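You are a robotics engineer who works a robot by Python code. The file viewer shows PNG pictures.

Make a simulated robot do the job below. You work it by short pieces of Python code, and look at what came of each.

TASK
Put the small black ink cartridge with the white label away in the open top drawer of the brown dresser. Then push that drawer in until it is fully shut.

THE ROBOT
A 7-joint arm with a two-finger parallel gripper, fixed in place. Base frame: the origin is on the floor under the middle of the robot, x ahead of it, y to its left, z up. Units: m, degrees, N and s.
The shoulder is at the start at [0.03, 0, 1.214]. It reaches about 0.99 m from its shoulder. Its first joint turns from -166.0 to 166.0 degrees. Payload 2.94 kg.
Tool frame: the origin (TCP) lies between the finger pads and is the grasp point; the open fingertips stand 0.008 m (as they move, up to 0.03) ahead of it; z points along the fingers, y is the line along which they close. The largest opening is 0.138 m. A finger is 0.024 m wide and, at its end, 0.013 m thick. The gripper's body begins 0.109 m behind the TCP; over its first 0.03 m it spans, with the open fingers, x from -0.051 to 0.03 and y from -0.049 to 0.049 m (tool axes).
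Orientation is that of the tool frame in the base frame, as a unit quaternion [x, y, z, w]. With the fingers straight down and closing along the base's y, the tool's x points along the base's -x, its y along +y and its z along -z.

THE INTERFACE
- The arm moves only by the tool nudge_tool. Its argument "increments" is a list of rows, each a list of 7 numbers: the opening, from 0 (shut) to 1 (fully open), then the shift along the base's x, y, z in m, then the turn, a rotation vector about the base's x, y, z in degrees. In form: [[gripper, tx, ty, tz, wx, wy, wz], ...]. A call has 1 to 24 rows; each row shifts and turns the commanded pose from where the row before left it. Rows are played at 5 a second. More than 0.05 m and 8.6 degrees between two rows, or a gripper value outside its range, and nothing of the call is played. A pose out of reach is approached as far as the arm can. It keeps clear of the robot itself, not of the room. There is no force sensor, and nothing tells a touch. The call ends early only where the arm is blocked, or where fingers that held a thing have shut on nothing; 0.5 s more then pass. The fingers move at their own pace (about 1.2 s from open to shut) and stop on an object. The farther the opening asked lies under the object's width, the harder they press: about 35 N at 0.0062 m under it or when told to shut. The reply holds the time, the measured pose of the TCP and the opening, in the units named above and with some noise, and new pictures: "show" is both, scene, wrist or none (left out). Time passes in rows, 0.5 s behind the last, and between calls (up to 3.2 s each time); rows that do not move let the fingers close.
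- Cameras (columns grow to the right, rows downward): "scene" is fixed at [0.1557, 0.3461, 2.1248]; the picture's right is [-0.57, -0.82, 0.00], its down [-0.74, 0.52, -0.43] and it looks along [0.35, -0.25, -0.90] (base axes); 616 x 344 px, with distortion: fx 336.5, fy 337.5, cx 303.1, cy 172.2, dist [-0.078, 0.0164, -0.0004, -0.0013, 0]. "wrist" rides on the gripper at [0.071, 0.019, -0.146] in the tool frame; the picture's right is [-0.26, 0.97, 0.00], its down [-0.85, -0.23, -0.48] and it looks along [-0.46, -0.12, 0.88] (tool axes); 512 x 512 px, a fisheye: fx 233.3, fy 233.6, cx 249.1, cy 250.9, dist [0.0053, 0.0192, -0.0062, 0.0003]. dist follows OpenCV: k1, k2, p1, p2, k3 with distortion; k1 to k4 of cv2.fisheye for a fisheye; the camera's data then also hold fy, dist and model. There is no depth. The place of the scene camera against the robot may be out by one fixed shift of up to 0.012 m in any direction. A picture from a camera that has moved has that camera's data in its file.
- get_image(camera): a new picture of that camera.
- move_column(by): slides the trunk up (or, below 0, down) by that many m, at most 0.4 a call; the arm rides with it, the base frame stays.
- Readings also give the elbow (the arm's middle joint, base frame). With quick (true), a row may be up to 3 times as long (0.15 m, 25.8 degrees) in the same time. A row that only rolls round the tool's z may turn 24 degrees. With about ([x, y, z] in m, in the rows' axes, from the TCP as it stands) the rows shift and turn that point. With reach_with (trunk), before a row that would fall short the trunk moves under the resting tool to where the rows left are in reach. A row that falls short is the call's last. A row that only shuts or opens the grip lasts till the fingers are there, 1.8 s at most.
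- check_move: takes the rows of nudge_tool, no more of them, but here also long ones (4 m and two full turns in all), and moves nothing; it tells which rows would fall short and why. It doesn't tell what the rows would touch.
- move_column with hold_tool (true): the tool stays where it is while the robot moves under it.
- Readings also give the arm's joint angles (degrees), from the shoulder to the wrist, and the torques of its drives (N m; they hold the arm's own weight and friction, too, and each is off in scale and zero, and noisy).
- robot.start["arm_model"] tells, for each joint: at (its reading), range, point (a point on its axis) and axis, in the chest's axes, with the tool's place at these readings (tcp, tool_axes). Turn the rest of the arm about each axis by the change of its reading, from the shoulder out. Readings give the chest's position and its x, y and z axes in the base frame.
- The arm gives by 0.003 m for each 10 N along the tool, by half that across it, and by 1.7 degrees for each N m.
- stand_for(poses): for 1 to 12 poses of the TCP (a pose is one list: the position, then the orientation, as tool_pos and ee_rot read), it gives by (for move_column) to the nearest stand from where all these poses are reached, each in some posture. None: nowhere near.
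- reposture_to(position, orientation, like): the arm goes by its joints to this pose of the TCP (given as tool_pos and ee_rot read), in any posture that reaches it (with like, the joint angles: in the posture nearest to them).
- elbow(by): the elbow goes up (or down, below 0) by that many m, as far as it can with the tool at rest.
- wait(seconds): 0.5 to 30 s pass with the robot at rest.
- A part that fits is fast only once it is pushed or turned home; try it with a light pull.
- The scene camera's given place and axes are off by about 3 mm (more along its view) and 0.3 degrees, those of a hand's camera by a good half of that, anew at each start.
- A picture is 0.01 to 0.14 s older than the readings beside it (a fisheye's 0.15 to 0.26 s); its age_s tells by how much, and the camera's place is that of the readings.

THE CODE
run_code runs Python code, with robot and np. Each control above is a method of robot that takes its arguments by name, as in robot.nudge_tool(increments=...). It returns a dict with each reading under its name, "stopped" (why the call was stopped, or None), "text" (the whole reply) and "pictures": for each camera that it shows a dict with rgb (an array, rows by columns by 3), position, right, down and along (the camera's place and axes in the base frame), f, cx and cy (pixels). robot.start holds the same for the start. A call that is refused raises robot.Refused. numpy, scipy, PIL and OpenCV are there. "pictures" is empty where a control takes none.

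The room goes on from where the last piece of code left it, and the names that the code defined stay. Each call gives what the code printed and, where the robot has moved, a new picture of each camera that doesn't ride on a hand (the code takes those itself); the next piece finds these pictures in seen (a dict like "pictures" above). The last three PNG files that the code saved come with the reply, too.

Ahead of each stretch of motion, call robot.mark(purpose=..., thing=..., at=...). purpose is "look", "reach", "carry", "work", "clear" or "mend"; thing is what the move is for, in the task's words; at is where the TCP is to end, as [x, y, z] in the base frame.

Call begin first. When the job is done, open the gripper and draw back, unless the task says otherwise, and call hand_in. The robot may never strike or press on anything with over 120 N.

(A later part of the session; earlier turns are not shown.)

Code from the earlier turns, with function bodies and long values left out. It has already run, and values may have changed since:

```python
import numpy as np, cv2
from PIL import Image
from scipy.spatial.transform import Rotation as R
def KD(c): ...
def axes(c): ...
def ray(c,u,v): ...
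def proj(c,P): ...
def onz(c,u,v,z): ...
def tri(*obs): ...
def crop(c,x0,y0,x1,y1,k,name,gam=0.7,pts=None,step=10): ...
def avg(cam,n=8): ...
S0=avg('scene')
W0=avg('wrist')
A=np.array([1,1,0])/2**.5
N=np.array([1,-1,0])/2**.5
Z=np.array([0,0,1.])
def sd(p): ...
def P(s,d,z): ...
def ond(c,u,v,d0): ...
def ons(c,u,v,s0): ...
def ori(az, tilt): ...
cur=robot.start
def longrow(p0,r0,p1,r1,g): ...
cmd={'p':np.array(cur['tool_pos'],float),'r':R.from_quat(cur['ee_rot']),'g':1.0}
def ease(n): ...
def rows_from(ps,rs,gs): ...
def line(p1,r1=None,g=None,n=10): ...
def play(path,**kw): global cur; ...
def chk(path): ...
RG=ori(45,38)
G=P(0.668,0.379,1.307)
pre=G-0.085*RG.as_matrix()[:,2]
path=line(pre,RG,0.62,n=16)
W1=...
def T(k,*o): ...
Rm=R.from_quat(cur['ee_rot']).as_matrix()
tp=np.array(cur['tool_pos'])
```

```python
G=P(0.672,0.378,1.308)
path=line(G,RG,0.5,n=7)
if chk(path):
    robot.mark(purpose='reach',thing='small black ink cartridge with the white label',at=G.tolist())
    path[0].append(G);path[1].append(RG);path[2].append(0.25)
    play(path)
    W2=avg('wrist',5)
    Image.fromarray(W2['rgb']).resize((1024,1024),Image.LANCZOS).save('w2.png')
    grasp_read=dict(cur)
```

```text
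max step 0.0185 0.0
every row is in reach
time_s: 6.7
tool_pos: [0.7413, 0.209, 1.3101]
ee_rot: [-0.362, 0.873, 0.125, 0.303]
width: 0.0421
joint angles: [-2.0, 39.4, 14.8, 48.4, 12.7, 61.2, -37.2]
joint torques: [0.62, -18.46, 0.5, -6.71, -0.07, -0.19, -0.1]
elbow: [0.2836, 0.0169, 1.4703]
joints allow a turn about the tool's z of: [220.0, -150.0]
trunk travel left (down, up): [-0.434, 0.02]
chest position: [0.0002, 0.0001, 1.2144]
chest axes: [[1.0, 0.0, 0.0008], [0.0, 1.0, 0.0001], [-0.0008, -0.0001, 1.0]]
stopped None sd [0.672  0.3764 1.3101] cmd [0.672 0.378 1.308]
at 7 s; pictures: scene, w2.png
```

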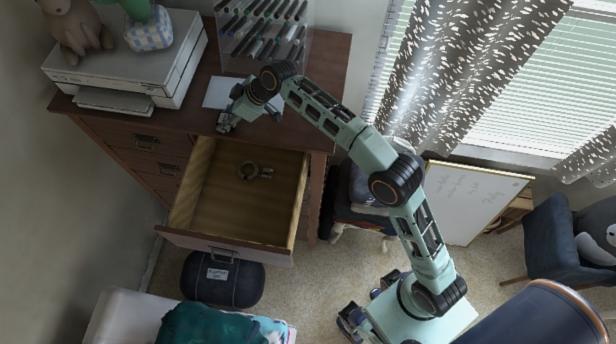

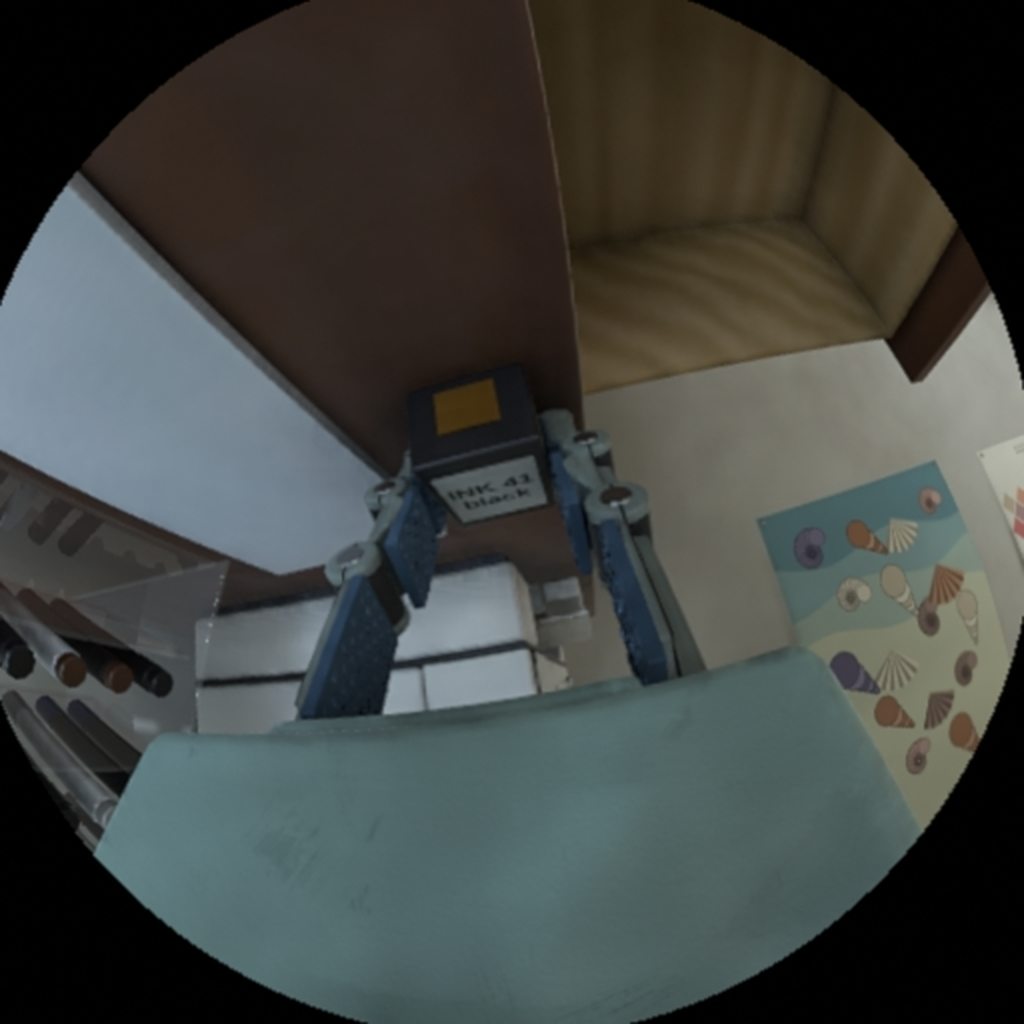

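```python
from scipy.interpolate import PchipInterpolator
def curve(pts,n,rs=None,gs=None):
    pts=np.array([cmd['p']]+list(pts));u=np.r_[0,np.cumsum(np.linalg.norm(np.diff(pts,axis=0),axis=1))];u/=u[-1]
    loc=np.c_[pts@A,pts@N,pts[:,2]]
    e=ease(n)[1:];q=PchipInterpolator(u,loc)(e);ps=[P(*x) for x in q]
    if rs is None: rr=[cmd['r']]*n
    else:
        rv=np.array([np.zeros(3)]+[(r*cmd['r'].inv()).as_rotvec() for r in rs]);rr=[R.from_rotvec(v)*cmd['r'] for v in PchipInterpolator(u,rv)(e)]
    gg=[cmd['g']]*n if gs is None else list(np.clip(np.interp(e,u,[cmd['g']]+list(gs)),0,1))
    return ps,rr,gg
path=curve([P(.668,.373,1.336),P(.668,.30,1.346),P(.674,.22,1.315),P(.68,.19,1.23),P(.68,.19,1.14)],20)
print(np.array([sd(p) for p in path[0]]))
if chk(path):
    robot.mark(purpose='carry',thing='small black ink cartridge with the white label',at=P(.68,.19,1.096).tolist())
    play(path)
    W3=avg('wrist',6);S3=avg('scene',5)
    crop(W3,0,0,512,512,2,'w3.png',gam=.6,step=20)
```

```text
[[0.6715 0.3779 1.3113]
 [0.6701 0.3772 1.3207]
 [0.6683 0.3747 1.3328]
 [0.668  0.3687 1.3384]
 [0.668  0.3519 1.3423]
 [0.668  0.3257 1.345 ]
 [0.668  0.2986 1.346 ]
 [0.669  0.2715 1.3417]
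 [0.6713 0.2436 1.331 ]
 [0.6737 0.2221 1.3171]
 [0.6759 0.2086 1.2984]
 [0.6782 0.1975 1.2719]
 [0.6797 0.191  1.2441]
 [0.68   0.19   1.2199]
 [0.68   0.19   1.1982]
 [0.68   0.19   1.179 ]
 [0.68   0.19   1.1629]
 [0.68   0.19   1.1506]
 [0.68   0.19   1.1427]
 [0.68   0.19   1.14  ]]
max step 0.0299 0.0
every row is in reach
time_s: 11.0
tool_pos: [0.6133, 0.3473, 1.1413]
ee_rot: [-0.363, 0.874, 0.124, 0.3]
width: 0.0421
joint angles: [-13.9, 29.8, 16.7, 93.2, 9.1, 22.2, -26.6]
joint torques: [-0.04, -19.13, 1.78, -8.53, 0.26, -0.86, 0.01]
elbow: [0.2284, 0.059, 1.5093]
joints allow a turn about the tool's z of: [240.0, -200.0]
trunk travel left (down, up): [-0.434, 0.02]
chest position: [0.0004, 0.0001, 1.2129]
chest axes: [[1.0, 0.0, -0.0001], [0.0, 1.0, 0.0], [0.0001, 0.0, 1.0]]
stopped None sd [0.6792 0.1881 1.1413] cmd [0.68 0.19 1.14]
at 11 s; pictures: scene, w3.png
```

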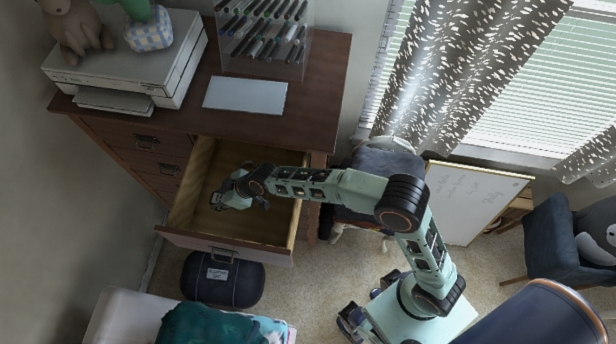

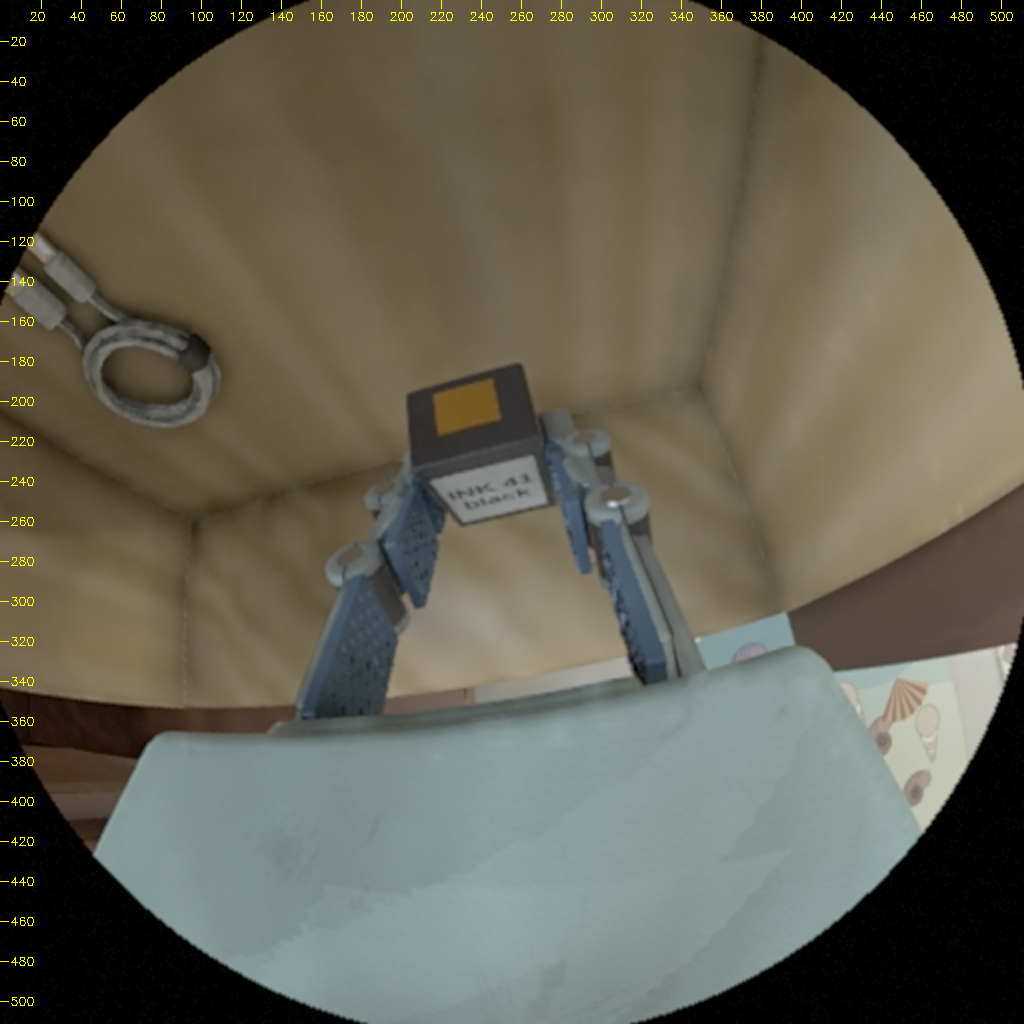

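```python
T('floor corner',(W1,381,115),(W2,402,110),(W3,350,194.5))
T('floor corner',(W1,381,115),(W3,350,194.5))
T('floor corner',(W2,402,110),(W3,350,194.5))
T('tie',(S0,245,177.3),(W1,265,70),(W3,97,176))
T('coil centre',(S0,247.5,169.5),(W3,74,186))
T('plug1',(S0,264.5,175.5),(W3,34,138))
T('plug2',(S0,266,169.5),(W3,20,152))
T('cart bottom corner a',(W1,222.5,182),(W2,203,197))
T('cart bottom corner b',(W1,261,170.5),(W2,261,182))
for z in (1.055,1.06,1.065):
    print(z,[sd(onz(W3,*uv,z)) for uv in [(350,194.5),(96,260),(190,232),(378,40)]],[sd(onz(W1,*uv,z)) for uv in [(381,115),(300,126)]])
crop(W3,310,160,390,230,10,'a.png',gam=.6,step=5);crop(W2,365,80,440,145,10,'b.png',gam=.5,step=5)
```

```text
floor corner [0.7819 0.0611 1.0562] [0.0013, 0.002, 0.0032]
floor corner [0.7836 0.0607 1.054 ] [0.0022, 0.0022]
floor corner [0.7807 0.0622 1.0566] [0.0026, 0.0026]
tie [0.6375 0.306  1.062 ] [0.002, 0.0019, 0.0028]
coil centre [0.6392 0.3437 1.052 ] [0.0014, 0.0014]
plug1 [0.5735 0.3294 1.055 ] [0.0015, 0.0015]
plug2 [0.5737 0.3527 1.0558] [0.0011, 0.0011]
cart bottom corner a [0.6436 0.3977 1.2841] [0.0008, 0.0008]
cart bottom corner b [0.6378 0.3581 1.2891] [0.0008, 0.0008]
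1.055 [array([0.7796, 0.064 , 1.055 ]), array([0.7754, 0.4464, 1.055 ]), array([0.7762, 0.2754, 1.055 ]), array([0.588 , 0.0647, 1.055 ])] [array([0.7841, 0.0588, 1.055 ]), array([0.7817, 0.2527, 1.055 ])]
1.06 [array([0.7718, 0.0674, 1.06  ]), array([0.7677, 0.4376, 1.06  ]), array([0.7684, 0.2721, 1.06  ]), array([0.5863, 0.0681, 1.06  ])] [array([0.7801, 0.0626, 1.06  ]), array([0.7777, 0.2541, 1.06  ])]
1.065 [array([0.7639, 0.0708, 1.065 ]), array([0.76  , 0.4288, 1.065 ]), array([0.7607, 0.2687, 1.065 ]), array([0.5846, 0.0714, 1.065 ])] [array([0.7761, 0.0665, 1.065 ]), array([0.7737, 0.2554, 1.065 ])]
at 11 s; pictures: a.png, b.png
```

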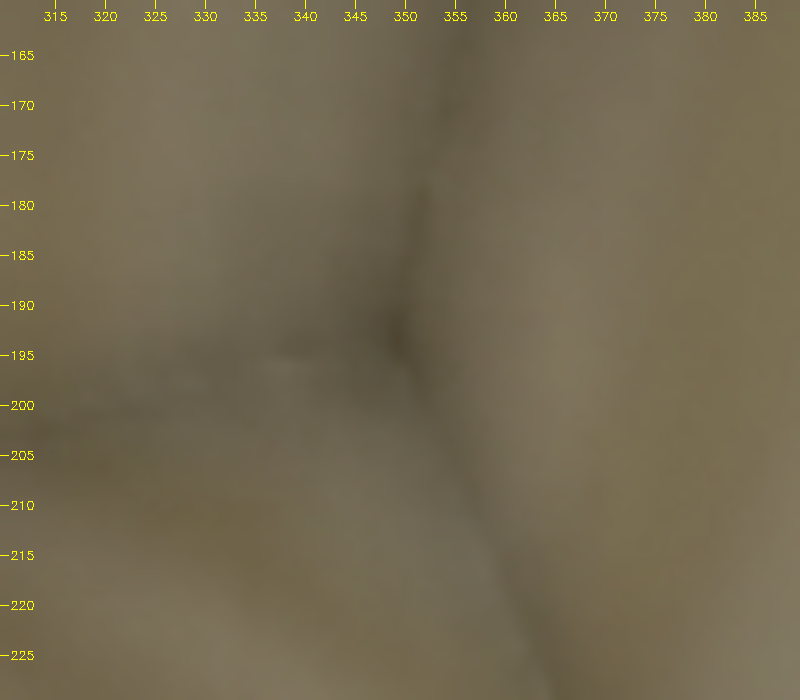

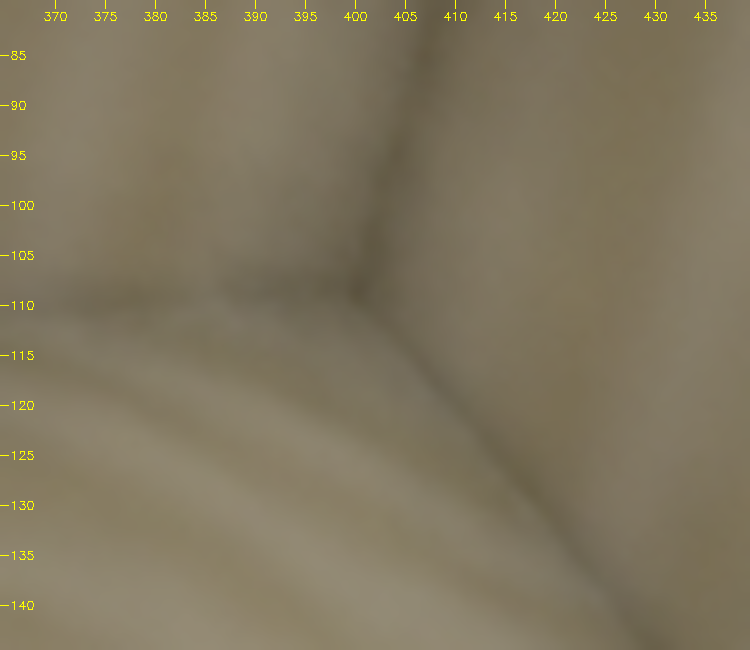

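```python
PL=P(.68,.19,1.090)
path=line(PL,n=7)
if chk(path):
    robot.mark(purpose='carry',thing='small black ink cartridge with the white label',at=PL.tolist())
    play(path)
    W4=avg('wrist',6)
    crop(W4,0,0,512,512,2,'w4.png',gam=.6,step=20)
```

```text
max step 0.0106 0.0
every row is in reach
time_s: 12.7
tool_pos: [0.614, 0.3473, 1.0904]
ee_rot: [-0.363, 0.874, 0.124, 0.3]
width: 0.0421
joint angles: [-13.2, 34.1, 17.7, 95.7, 9.0, 15.6, -28.2]
joint torques: [-0.52, -20.08, 1.61, -7.98, 0.1, -0.85, -0.03]
elbow: [0.2529, 0.0607, 1.4914]
joints allow a turn about the tool's z of: [240.0, -200.0]
trunk travel left (down, up): [-0.434, 0.02]
chest position: [0.0003, 0.0001, 1.2129]
chest axes: [[1.0, 0.0, 0.0], [0.0, 1.0, 0.0], [0.0, 0.0, 1.0]]
stopped None sd [0.6797 0.1886 1.0904] cmd [0.68 0.19 1.09]
at 13 s; pictures: scene, w4.png
```

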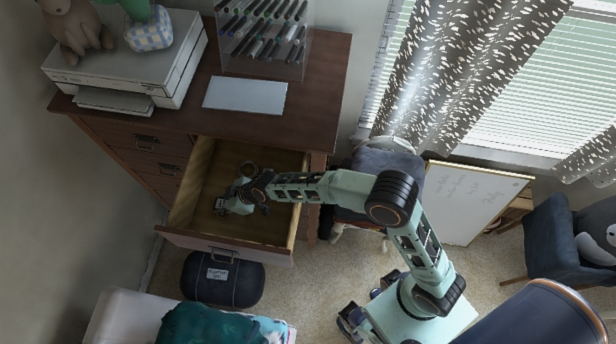

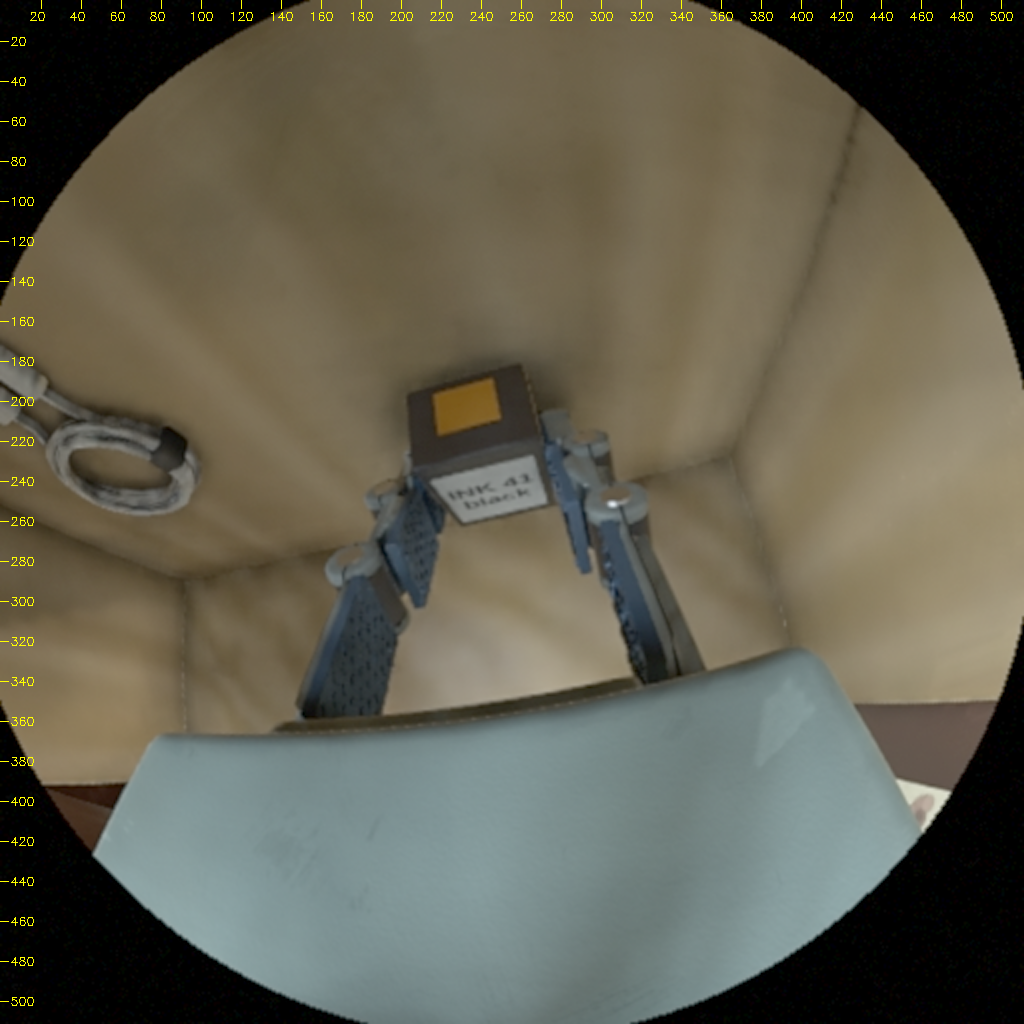

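```python
from scipy.ndimage import gaussian_filter
def ortho(c,z,s0,s1,d0,d1,res=.001):
    ss,dd=np.meshgrid(np.arange(s0,s1,res),np.arange(d0,d1,res),indexing='ij')
    pts=ss[...,None]*A+dd[...,None]*N+z*Z
    uv=proj(c,pts.reshape(-1,3)).reshape(*ss.shape,2).astype(np.float32)
    return cv2.remap(c['rgb'].astype(np.float32),uv[...,0],uv[...,1],cv2.INTER_LINEAR)
for z in np.arange(1.040,1.066,.002):
    out=[]
    for reg in [(.555,.68,.29,.39),(.52,.64,.09,.28)]:
        a=np.log(ortho(W3,z,*reg).mean(2)+5);b=np.log(ortho(W4,z,*reg).mean(2)+5)
        a=gaussian_filter(a,1)-gaussian_filter(a,8);b=gaussian_filter(b,1)-gaussian_filter(b,8)
        out.append(np.corrcoef(a.ravel(),b.ravel())[0,1].round(3))
    print(round(z,3),out)
T('corner',(W1,381,115),(W2,400.3,108.7),(W3,349.3,193.5),(W4,365.5,227))
T('corner',(W3,349.3,193.5),(W4,365.5,227))
T('corner back',(W3,96,260),(W4,91,289))
for z in (1.046,1.05,1.054):
    a,b=onz(W4,203,197,z),onz(W4,261,182,z);print(z,sd(a),sd(b),np.linalg.norm(a-b))
print(W2['position'],W4['position'])
```

```text
1.04 [np.float64(-0.041), np.float64(0.512)]
1.042 [np.float64(-0.011), np.float64(0.511)]
1.044 [np.float64(0.029), np.float64(0.509)]
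1.046 [np.float64(0.076), np.float64(0.508)]
1.048 [np.float64(0.14), np.float64(0.507)]
1.05 [np.float64(0.198), np.float64(0.501)]
1.052 [np.float64(0.248), np.float64(0.5)]
1.054 [np.float64(0.293), np.float64(0.496)]
1.056 [np.float64(0.335), np.float64(0.49)]
1.058 [np.float64(0.364), np.float64(0.487)]
1.06 [np.float64(0.381), np.float64(0.482)]
1.062 [np.float64(0.378), np.float64(0.476)]
1.064 [np.float64(0.349), np.float64(0.473)]
1.066 [np.float64(0.302), np.float64(0.463)]
corner [0.7826 0.061  1.0534] [0.003, 0.0008, 0.0028, 0.0001]
corner [0.7706 0.0672 1.0588] [0.0009, 0.0009]
corner back [0.7799 0.4535 1.0514] [0.0012, 0.0012]
1.046 [0.6708 0.2161 1.046 ] [0.6719 0.1701 1.046 ] 0.04604301270435887
1.05 [0.6661 0.2145 1.05  ] [0.6671 0.1701 1.05  ] 0.04444429698545754
1.054 [0.6614 0.2129 1.054 ] [0.6624 0.1701 1.054 ] 0.04284558126655621
[0.6263 0.1196 1.3807] [0.4985 0.259  1.1612]
at 13 s; pictures: none, as the robot has not moved
```

```python
PL2=P(.68,.19,1.088);UP=P(.655,.17,1.275)
save=dict(cmd);cmd.update(p=PL2,g=.5)
up=curve([P(.672,.19,1.14),UP],10)
cmd.update(save)
path=([PL2,PL2]+up[0],[RG,RG]+up[1],[.25,.5]+up[2])
if chk(path):
    robot.mark(purpose='clear',thing='small black ink cartridge with the white label',at=UP.tolist())
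    play(path)
    W5=avg('wrist',5);S5=avg('scene',5)
    crop(W5,0,0,512,512,2,'w5.png',gam=.6,step=20)
    RP=ori(-45,45)
    PRE=P(.61,-.02,1.215)
    path2=curve([P(.635,.09,1.305),P(.618,.0,1.295),P(.61,-.028,1.25),PRE],20,rs=[ori(15,40),ori(-20,43),ori(-37,44.5),RP],gs=[.3,.1,0,0])
    chk(path2)
    rows=[longrow(cmd['p'],cmd['r'],path2[0][9],path2[1][9],0),longrow(path2[0][9],path2[1][9],PRE,RP,0),longrow(PRE,RP,P(.61,.34,1.215),RP,0)]
    print(robot.check_move(increments=[[float(x) for x in r] for r in rows])['text'])
```

```text
max step 0.0281 0.0
every row is in reach
time_s: 15.9
tool_pos: [0.5828, 0.3433, 1.2762]
ee_rot: [-0.362, 0.874, 0.124, 0.3]
width: 0.0688
joint angles: [-14.5, 18.3, 16.6, 86.9, 7.5, 39.1, -20.8]
joint torques: [-0.16, -16.81, 1.03, -9.2, 0.36, -0.73, -0.06]
elbow: [0.1673, 0.0452, 1.5452]
joints allow a turn about the tool's z of: [210.0, -190.0]
trunk travel left (down, up): [-0.434, 0.02]
chest position: [0.0003, 0.0001, 1.2129]
chest axes: [[1.0, 0.0, 0.0], [0.0, 1.0, 0.0], [0.0, 0.0, 1.0]]
stopped None sd [0.6549 0.1694 1.2762] cmd [0.655 0.17  1.275]
max step 0.0221 7.95
every row is in reach
every row is in reach
at 16 s; pictures: scene, w5.png
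```

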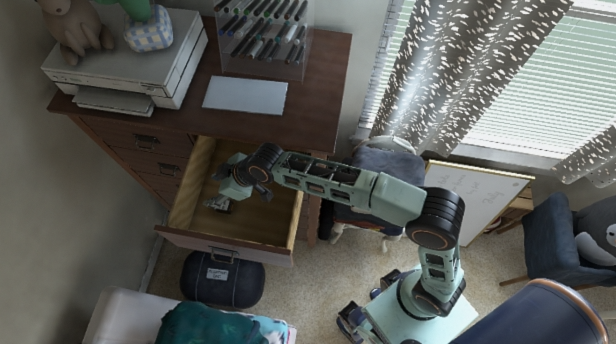

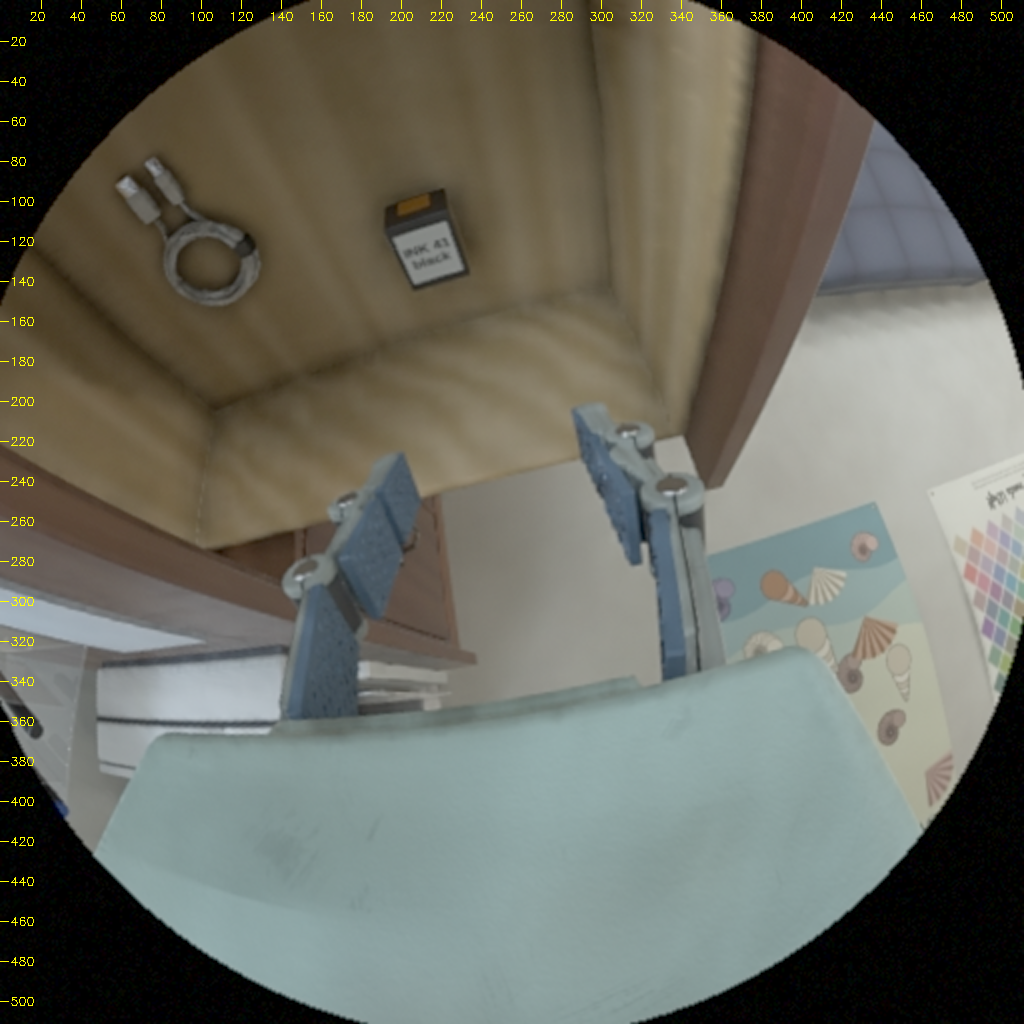

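```python
PRE=P(.61,-.022,1.215)
path2=curve([P(.635,.09,1.305),P(.618,.005,1.295),P(.61,-.022,1.25),PRE],20,rs=[ori(15,40),ori(-20,43),ori(-37,44.5),RP])
path2=(path2[0],path2[1],[max(0,.5-.05*(i+1)) for i in range(20)])
md=9
for p,r,g in zip(*path2):
    w=g*.069+.013
    pts=np.array([[x,y,.03] for x in(-.012,.012) for y in(-w,w)]+[[x,y,-.05] for x in(-.02,.02) for y in(-w-.03,w+.03)]+[[.1,y,z] for y in(-.01,.05) for z in(-.12,-.17)])
    q=np.array([sd(v) for v in p+r.apply(pts)])
    dd=np.hypot(np.maximum(0,np.maximum(.0385-q[:,1],q[:,1]-.056)),np.maximum(0,q[:,2]-1.241));md=min(md,dd.min())
print('clearance',md)
if md>.02 and chk(path2):
    robot.mark(purpose='reach',thing='open top drawer of the brown dresser',at=PRE.tolist())
    play(path2)
    W6=avg('wrist',5);S6=avg('scene',5)
    crop(W6,0,0,512,512,2,'w6.png',gam=.6,step=20)
    crop(W5,130,230,260,345,8,'a.png',gam=.6)
```

```text
clearance 0.028299999999999992
max step 0.0216 8.27
every row is in reach
time_s: 20.2
tool_pos: [0.4155, 0.4467, 1.2169]
ee_rot: [0.352, 0.855, -0.146, 0.352]
width: 0.0
joint angles: [-68.8, 46.3, -4.4, 54.1, -38.5, 96.6, 111.6]
joint torques: [-0.03, -22.27, -1.58, -7.97, -1.15, 0.69, -0.04]
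elbow: [0.1355, 0.2646, 1.4358]
joints allow a turn about the tool's z of: [70.0, -290.0]
trunk travel left (down, up): [-0.434, 0.02]
chest position: [0.0004, 0.0003, 1.2129]
chest axes: [[1.0, 0.0, -0.0001], [0.0, 1.0, -0.0002], [0.0001, 0.0002, 1.0]]
stopped None sd [ 0.6097 -0.0221  1.2169] cmd [ 0.61  -0.022  1.215]
at 20 s; pictures: scene, w6.png, a.png
```

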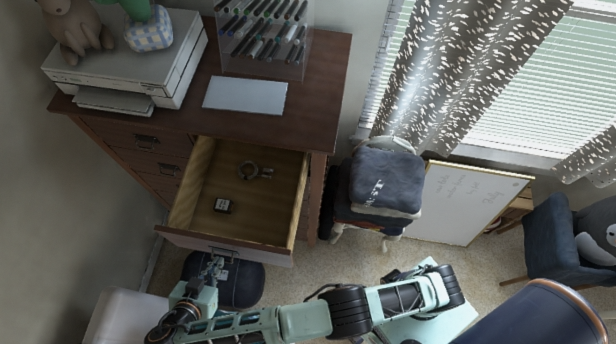

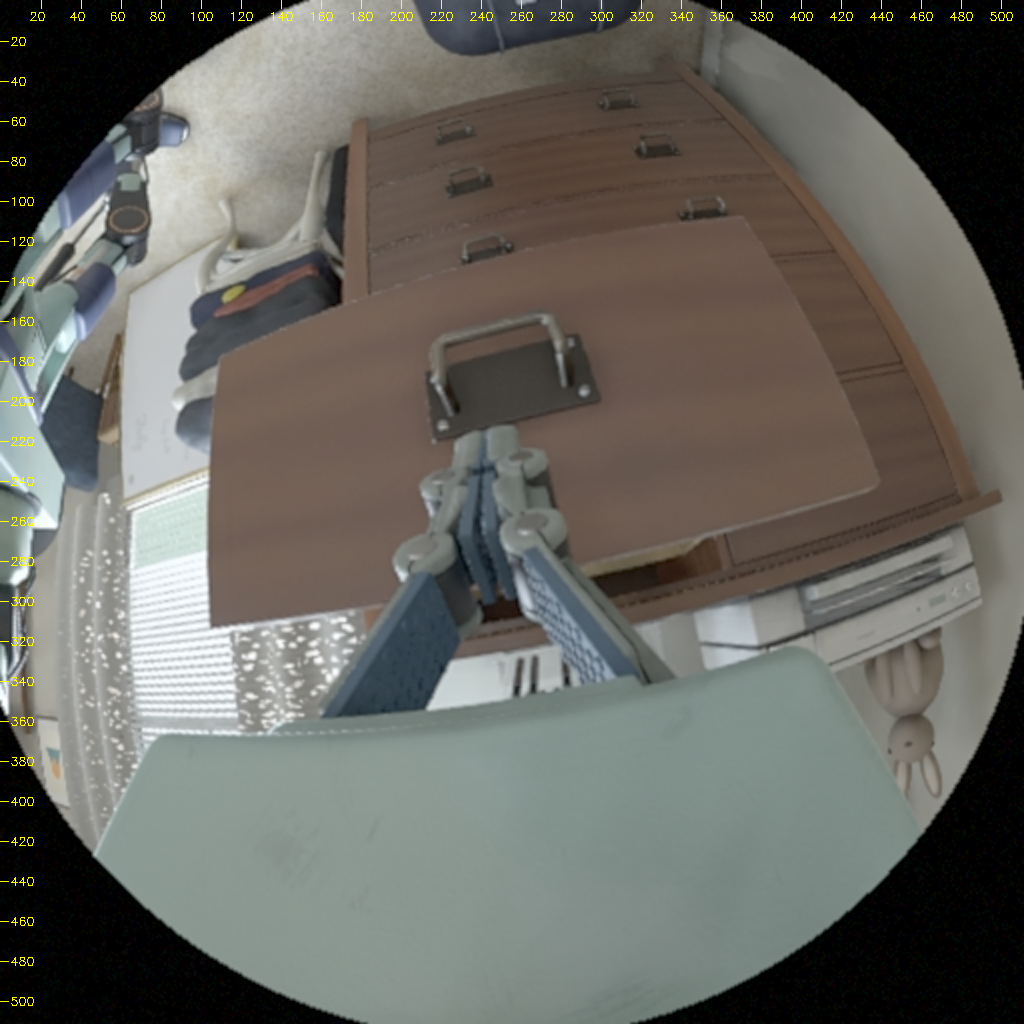

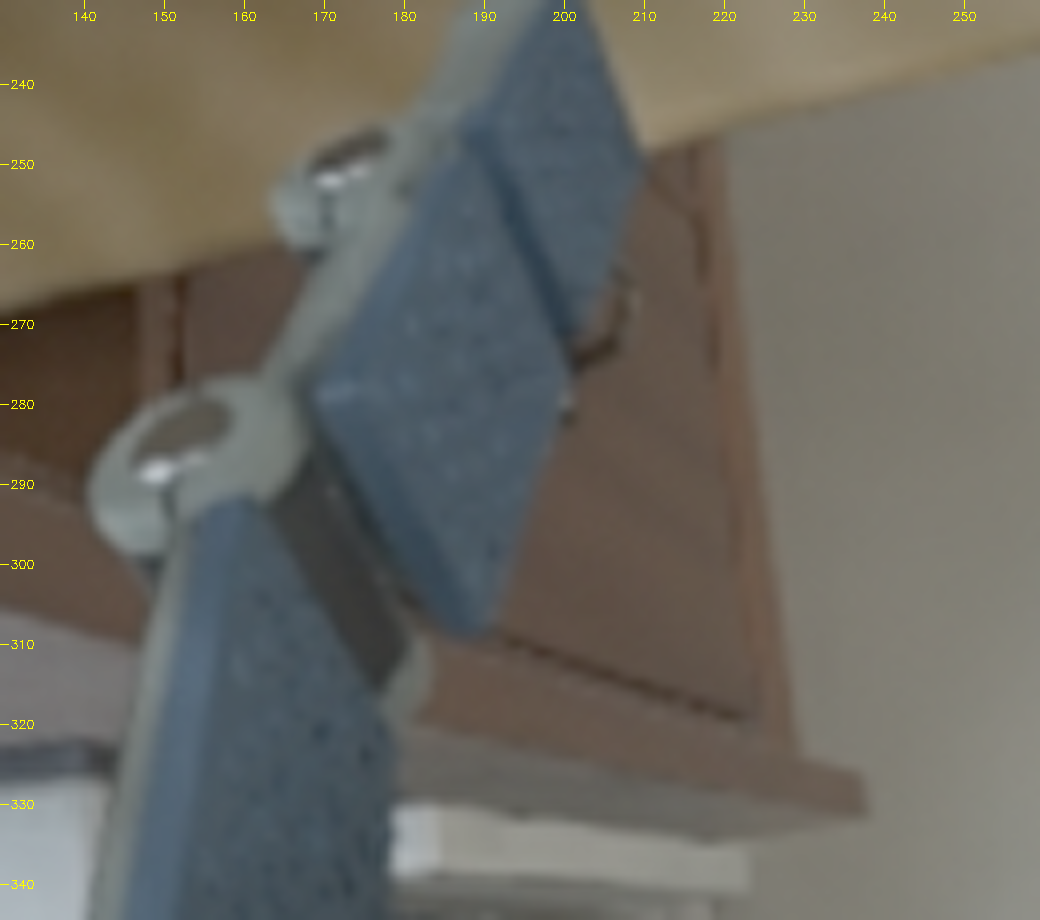

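```python
T('front top L',(W6,438.5,241),(W1,430.5,181),(S0,153.5,228.5),(W5,360.5,242.5))
T('front top R',(W6,105,313),(W0,432,135.5),(S0,290.3,254))
T('front bot R',(W6,108.5,178),(W0,382,131),(S0,291.5,266.5))
T('front bot L',(W6,370,107),(S0,178,246))
T('top FL',(W6,500,249),(W5,238,331.5),(S0,46.5,108.5))
T('left drawer top L',(W6,478,246),(W5,223.5,320))
crop(W6,330,150,512,310,6,'a.png',gam=.7)
crop(S6,60,105,210,200,8,'b.png',gam=.6)
```

```text
front top L [0.8005 0.0395 1.2399] [0.0024, 0.0011, 0.0012, 0.0017]
front top R [0.4187 0.0373 1.2379] [0.0025, 0.0019, 0.0036]
front bot R [0.4197 0.0367 1.0448] [0.0041, 0.0012, 0.0053]
front bot L [0.7997 0.0379 1.0431] [0.0003, 0.0003]
top FL [1.2756 0.3418 1.2739] [0.0048, 0.0021, 0.0032]
left drawer top L [1.1928 0.3589 1.2399] [0.0, 0.0]
at 20 s; pictures: a.png, b.png
```

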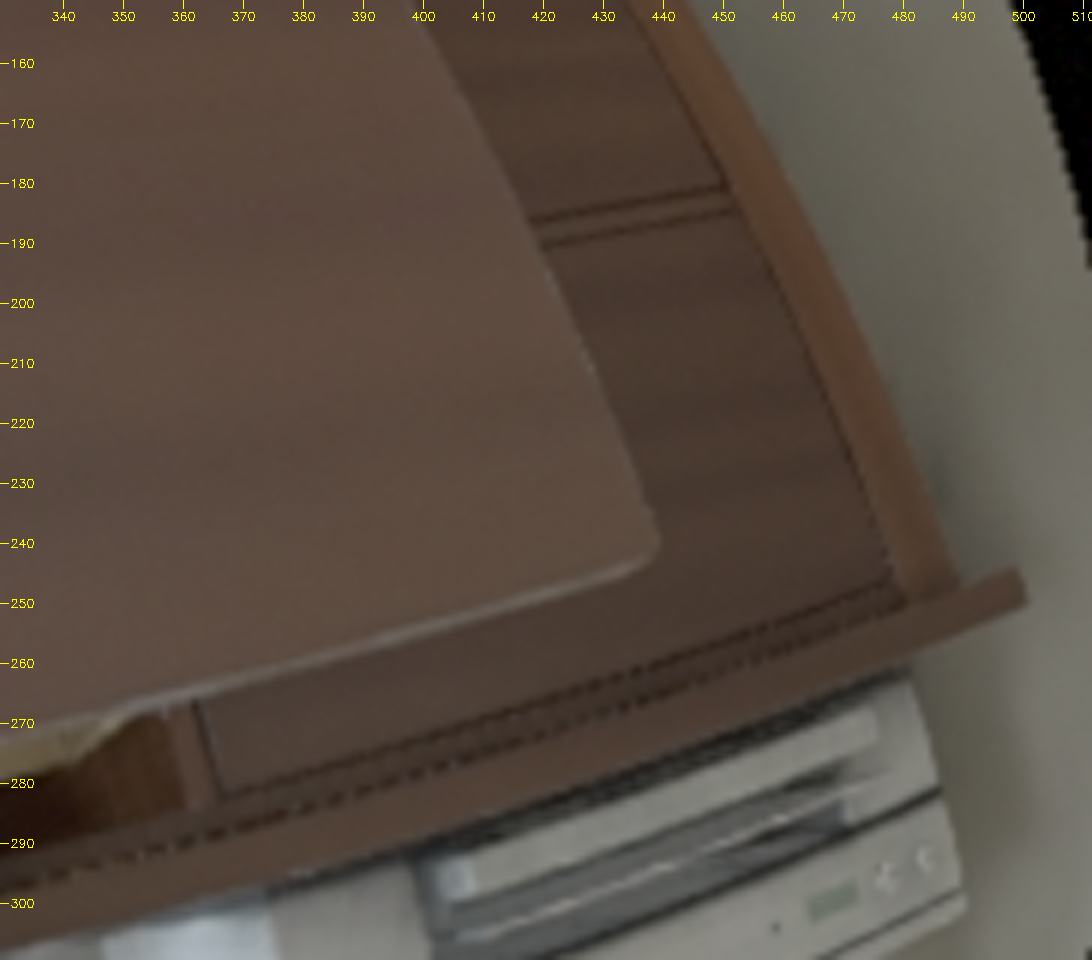

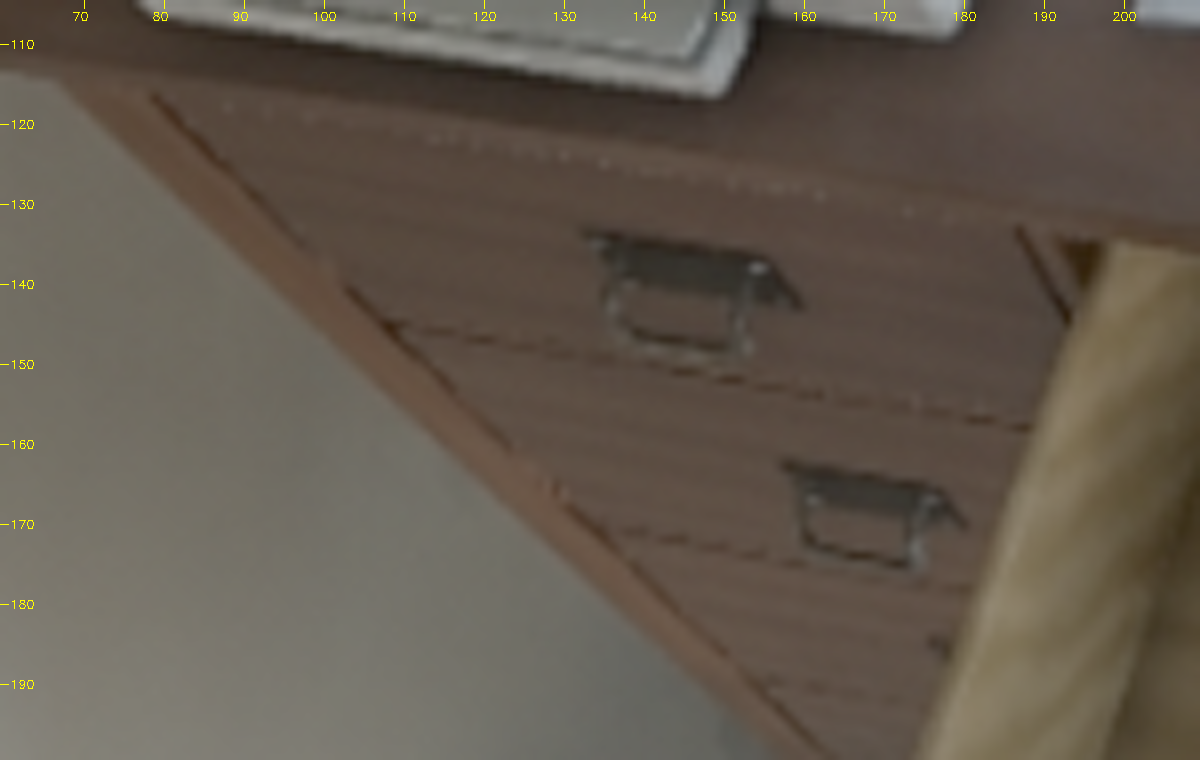

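```python
T('left drawer bot L',(W6,451,181),(S6,108,145))
print(sd(ond(W6,367,282,.36)))
path=line(P(.61,.315,1.215),n=24)
if chk(path):
    robot.mark(purpose='work',thing='open top drawer of the brown dresser',at=P(.61,.333,1.215).tolist())
    play(path)
    W7=avg('wrist',8);S7=avg('scene',6)
    crop(W7,0,0,512,512,2,'w7.png',gam=.6,step=20)
    crop(S7,170,100,350,210,7,'a.png',gam=.6)
```

```text
left drawer bot L [1.2002 0.3596 1.032 ] [0.0022, 0.0022]
[0.8141 0.36   1.2389]
max step 0.021 0.0
every row is in reach
time_s: 25.3
tool_pos: [0.652, 0.2107, 1.2154]
ee_rot: [0.352, 0.856, -0.146, 0.35]
width: 0.0
joint angles: [-41.4, 39.0, -10.6, 67.5, -40.0, 69.2, 91.6]
joint torques: [2.55, -22.6, -3.65, -9.01, -2.15, 0.37, -0.07]
elbow: [0.2243, 0.1614, 1.4729]
joints allow a turn about the tool's z of: [130.0, -270.0]
trunk travel left (down, up): [-0.434, 0.02]
chest position: [0.0001, 0.0005, 1.2129]
chest axes: [[1.0, 0.0, 0.0002], [0.0, 1.0, -0.0005], [-0.0002, 0.0005, 1.0]]
stopped None sd [0.61   0.312  1.2154] cmd [0.61  0.315 1.215]
at 25 s; pictures: scene, w7.png, a.png
```

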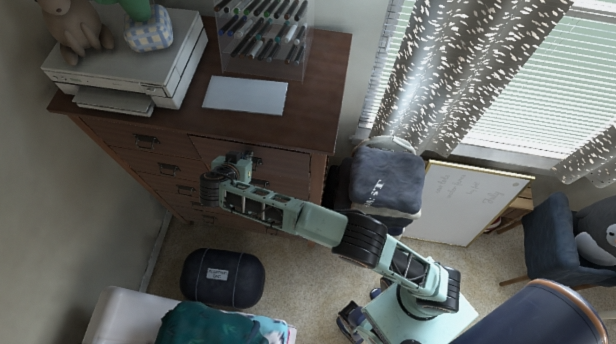

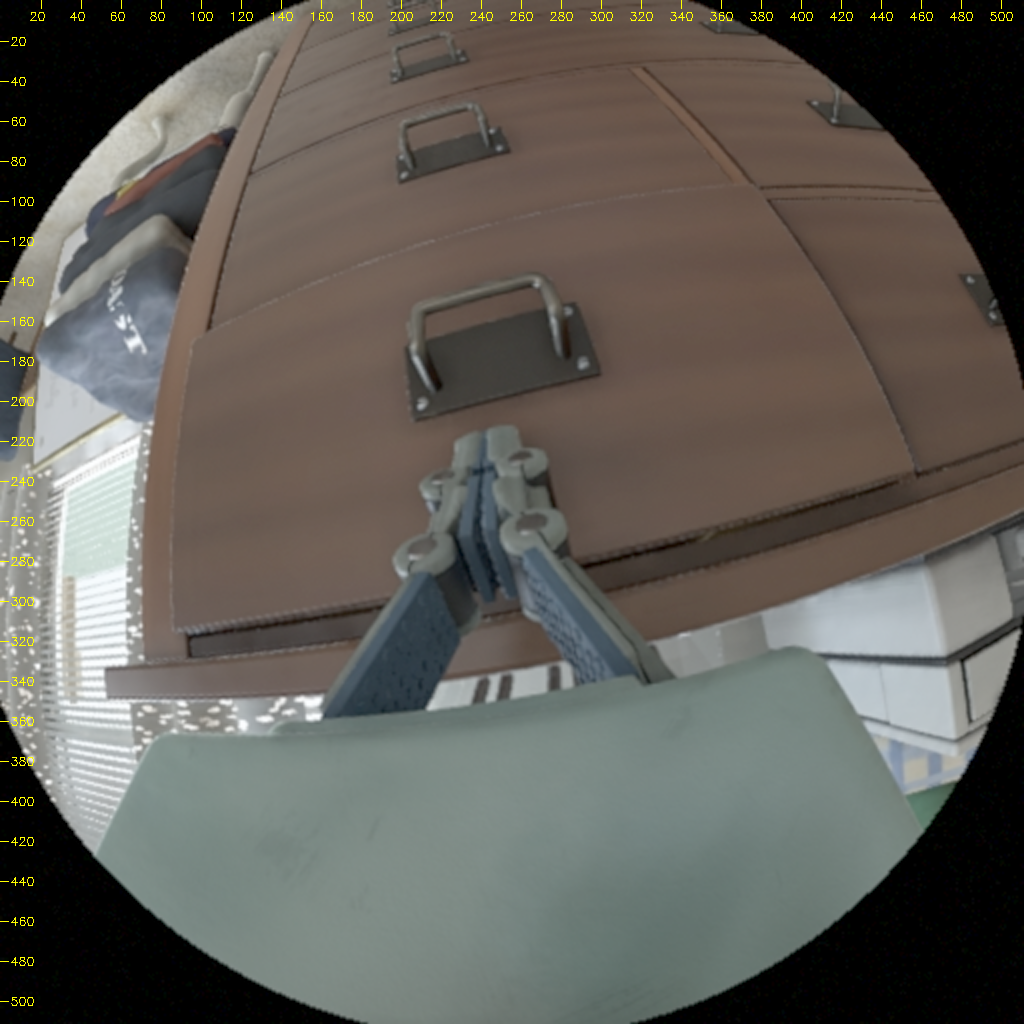

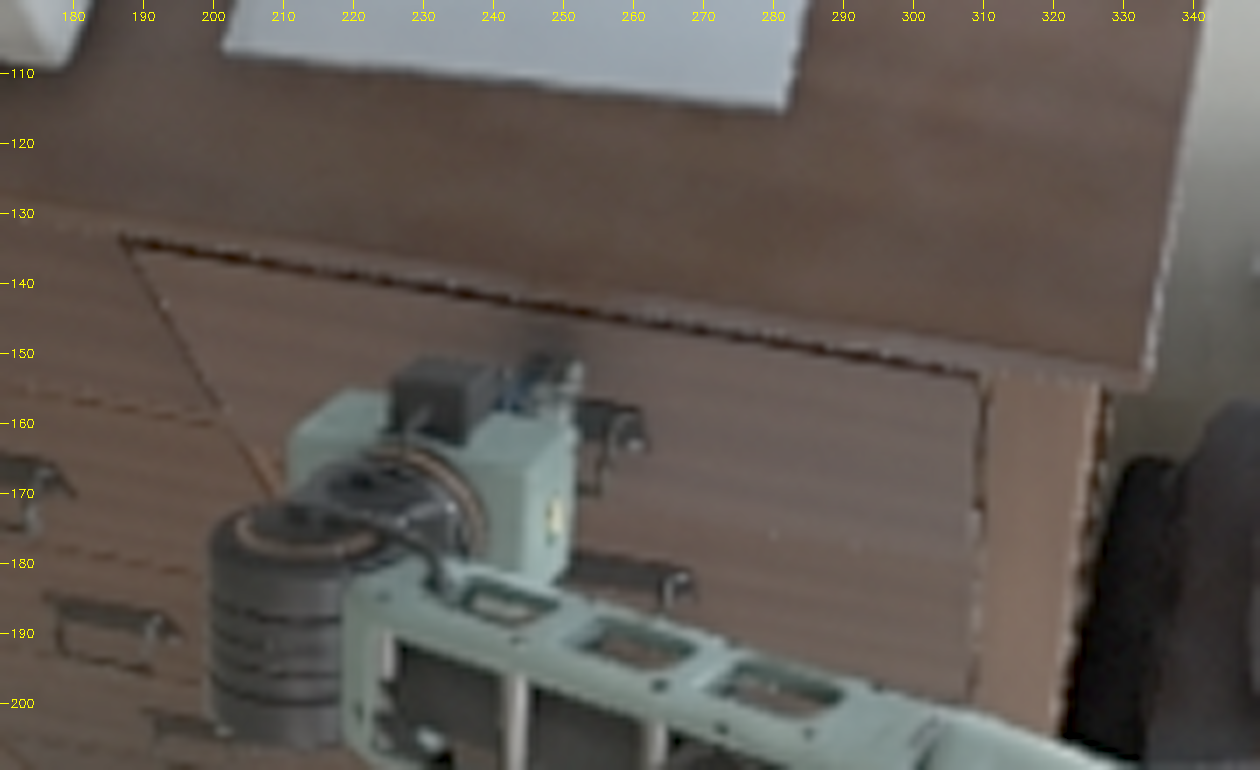

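```python
crop(W7,40,140,160,360,5,'a.png',gam=.7)
crop(W7,340,70,512,280,5,'b.png',gam=.7)
for d in (.338,.342,.346):
    print(d,[sd(ond(W7,*uv,d)) for uv in [(86.5,314),(457,234),(96,171),(378,90.5)]])
for d in (.355,.36,.365):
    print(d,[sd(ond(W7,*uv,d)) for uv in [(93.5,327),(104,163),(199,91),(254,75),(197,78),(250,63)]])
print([sd(ond(W7,*uv,.342)) for uv in [(206,209.5),(300,186),(201,173),(288,150.5)]])
print([sd(ond(W6,*uv,.038)) for uv in [(216,219),(299,199),(212,185),(289,166)]])
```

```text
0.338 [array([0.4224, 0.338 , 1.2391]), array([0.7965, 0.338 , 1.2414]), array([0.4211, 0.338 , 1.0513]), array([0.802 , 0.338 , 1.0472])]
0.342 [array([0.4177, 0.342 , 1.2385]), array([0.8002, 0.342 , 1.2408]), array([0.4164, 0.342 , 1.0464]), array([0.8059, 0.342 , 1.0423])]
0.346 [array([0.4131, 0.346 , 1.2378]), array([0.804 , 0.346 , 1.2401]), array([0.4117, 0.346 , 1.0415]), array([0.8098, 0.346 , 1.0373])]
0.355 [array([0.4139, 0.355 , 1.2522]), array([0.4162, 0.355 , 1.0221]), array([0.5755, 0.355 , 0.9445]), array([0.6606, 0.355 , 0.9434]), array([0.5739, 0.355 , 0.9005]), array([0.6625, 0.355 , 0.9012])]
0.36 [array([0.4084, 0.36  , 1.2518]), array([0.4107, 0.36  , 1.0158]), array([0.5741, 0.36  , 0.9361]), array([0.6614, 0.36  , 0.935 ]), array([0.5725, 0.36  , 0.891 ]), array([0.6633, 0.36  , 0.8918])]
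0.365 [array([0.4028, 0.365 , 1.2513]), array([0.4053, 0.365 , 1.0094]), array([0.5727, 0.365 , 0.9278]), array([0.6622, 0.365 , 0.9267]), array([0.5711, 0.365 , 0.8815]), array([0.6642, 0.365 , 0.8823])]
[array([0.5736, 0.342 , 1.162 ]), array([0.662 , 0.342 , 1.1621]), array([0.5726, 0.342 , 1.1183]), array([0.6625, 0.342 , 1.1189])]
[array([0.5728, 0.038 , 1.1593]), array([0.661 , 0.038 , 1.1601]), array([0.5735, 0.038 , 1.1159]), array([0.6619, 0.038 , 1.1173])]
at 25 s; pictures: a.png, b.png
```

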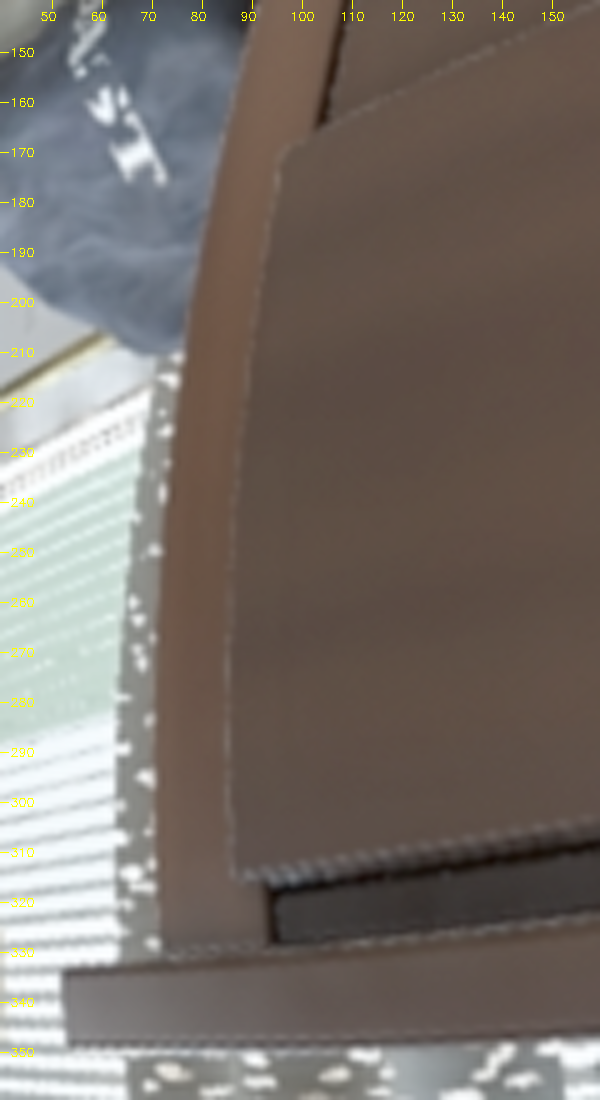

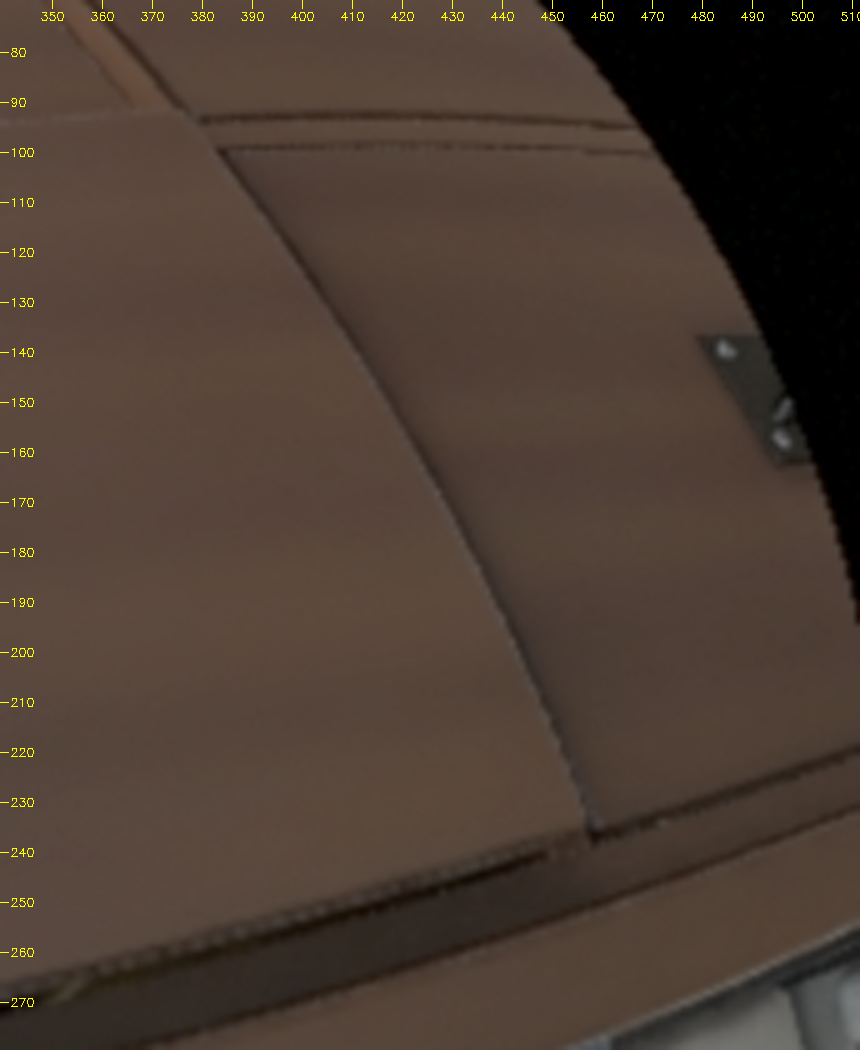

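```python
END=P(.61,.337,1.215)
path=line(END,n=7)
if chk(path):
    robot.mark(purpose='work',thing='open top drawer of the brown dresser',at=END.tolist())
    play(path)
    W8=avg('wrist',8);S8=avg('scene',6)
    crop(W8,0,0,512,512,2,'w8.png',gam=.6,step=20)
    crop(S8,170,100,350,210,7,'a.png',gam=.6)
    crop(W8,340,70,512,280,5,'b.png',gam=.7)
```

```text
max step 0.0047 0.0
every row is in reach
time_s: 27.0
tool_pos: [0.6634, 0.1988, 1.2152]
ee_rot: [0.353, 0.857, -0.146, 0.347]
width: 0.0
joint angles: [-39.5, 39.7, -10.5, 66.1, -39.2, 68.4, 89.6]
joint torques: [6.96, -22.01, -7.31, -9.98, -3.96, -0.29, -0.14]
elbow: [0.2259, 0.1584, 1.4706]
joints allow a turn about the tool's z of: [130.0, -270.0]
trunk travel left (down, up): [-0.434, 0.02]
chest position: [-0.0017, 0.0023, 1.2139]
chest axes: [[1.0, 0.0, 0.0014], [0.0, 1.0, -0.0012], [-0.0014, 0.0012, 1.0]]
stopped None sd [0.6097 0.3285 1.2152] cmd [0.61  0.337 1.215]
at 27 s; pictures: scene, w8.png, a.png, b.png
```

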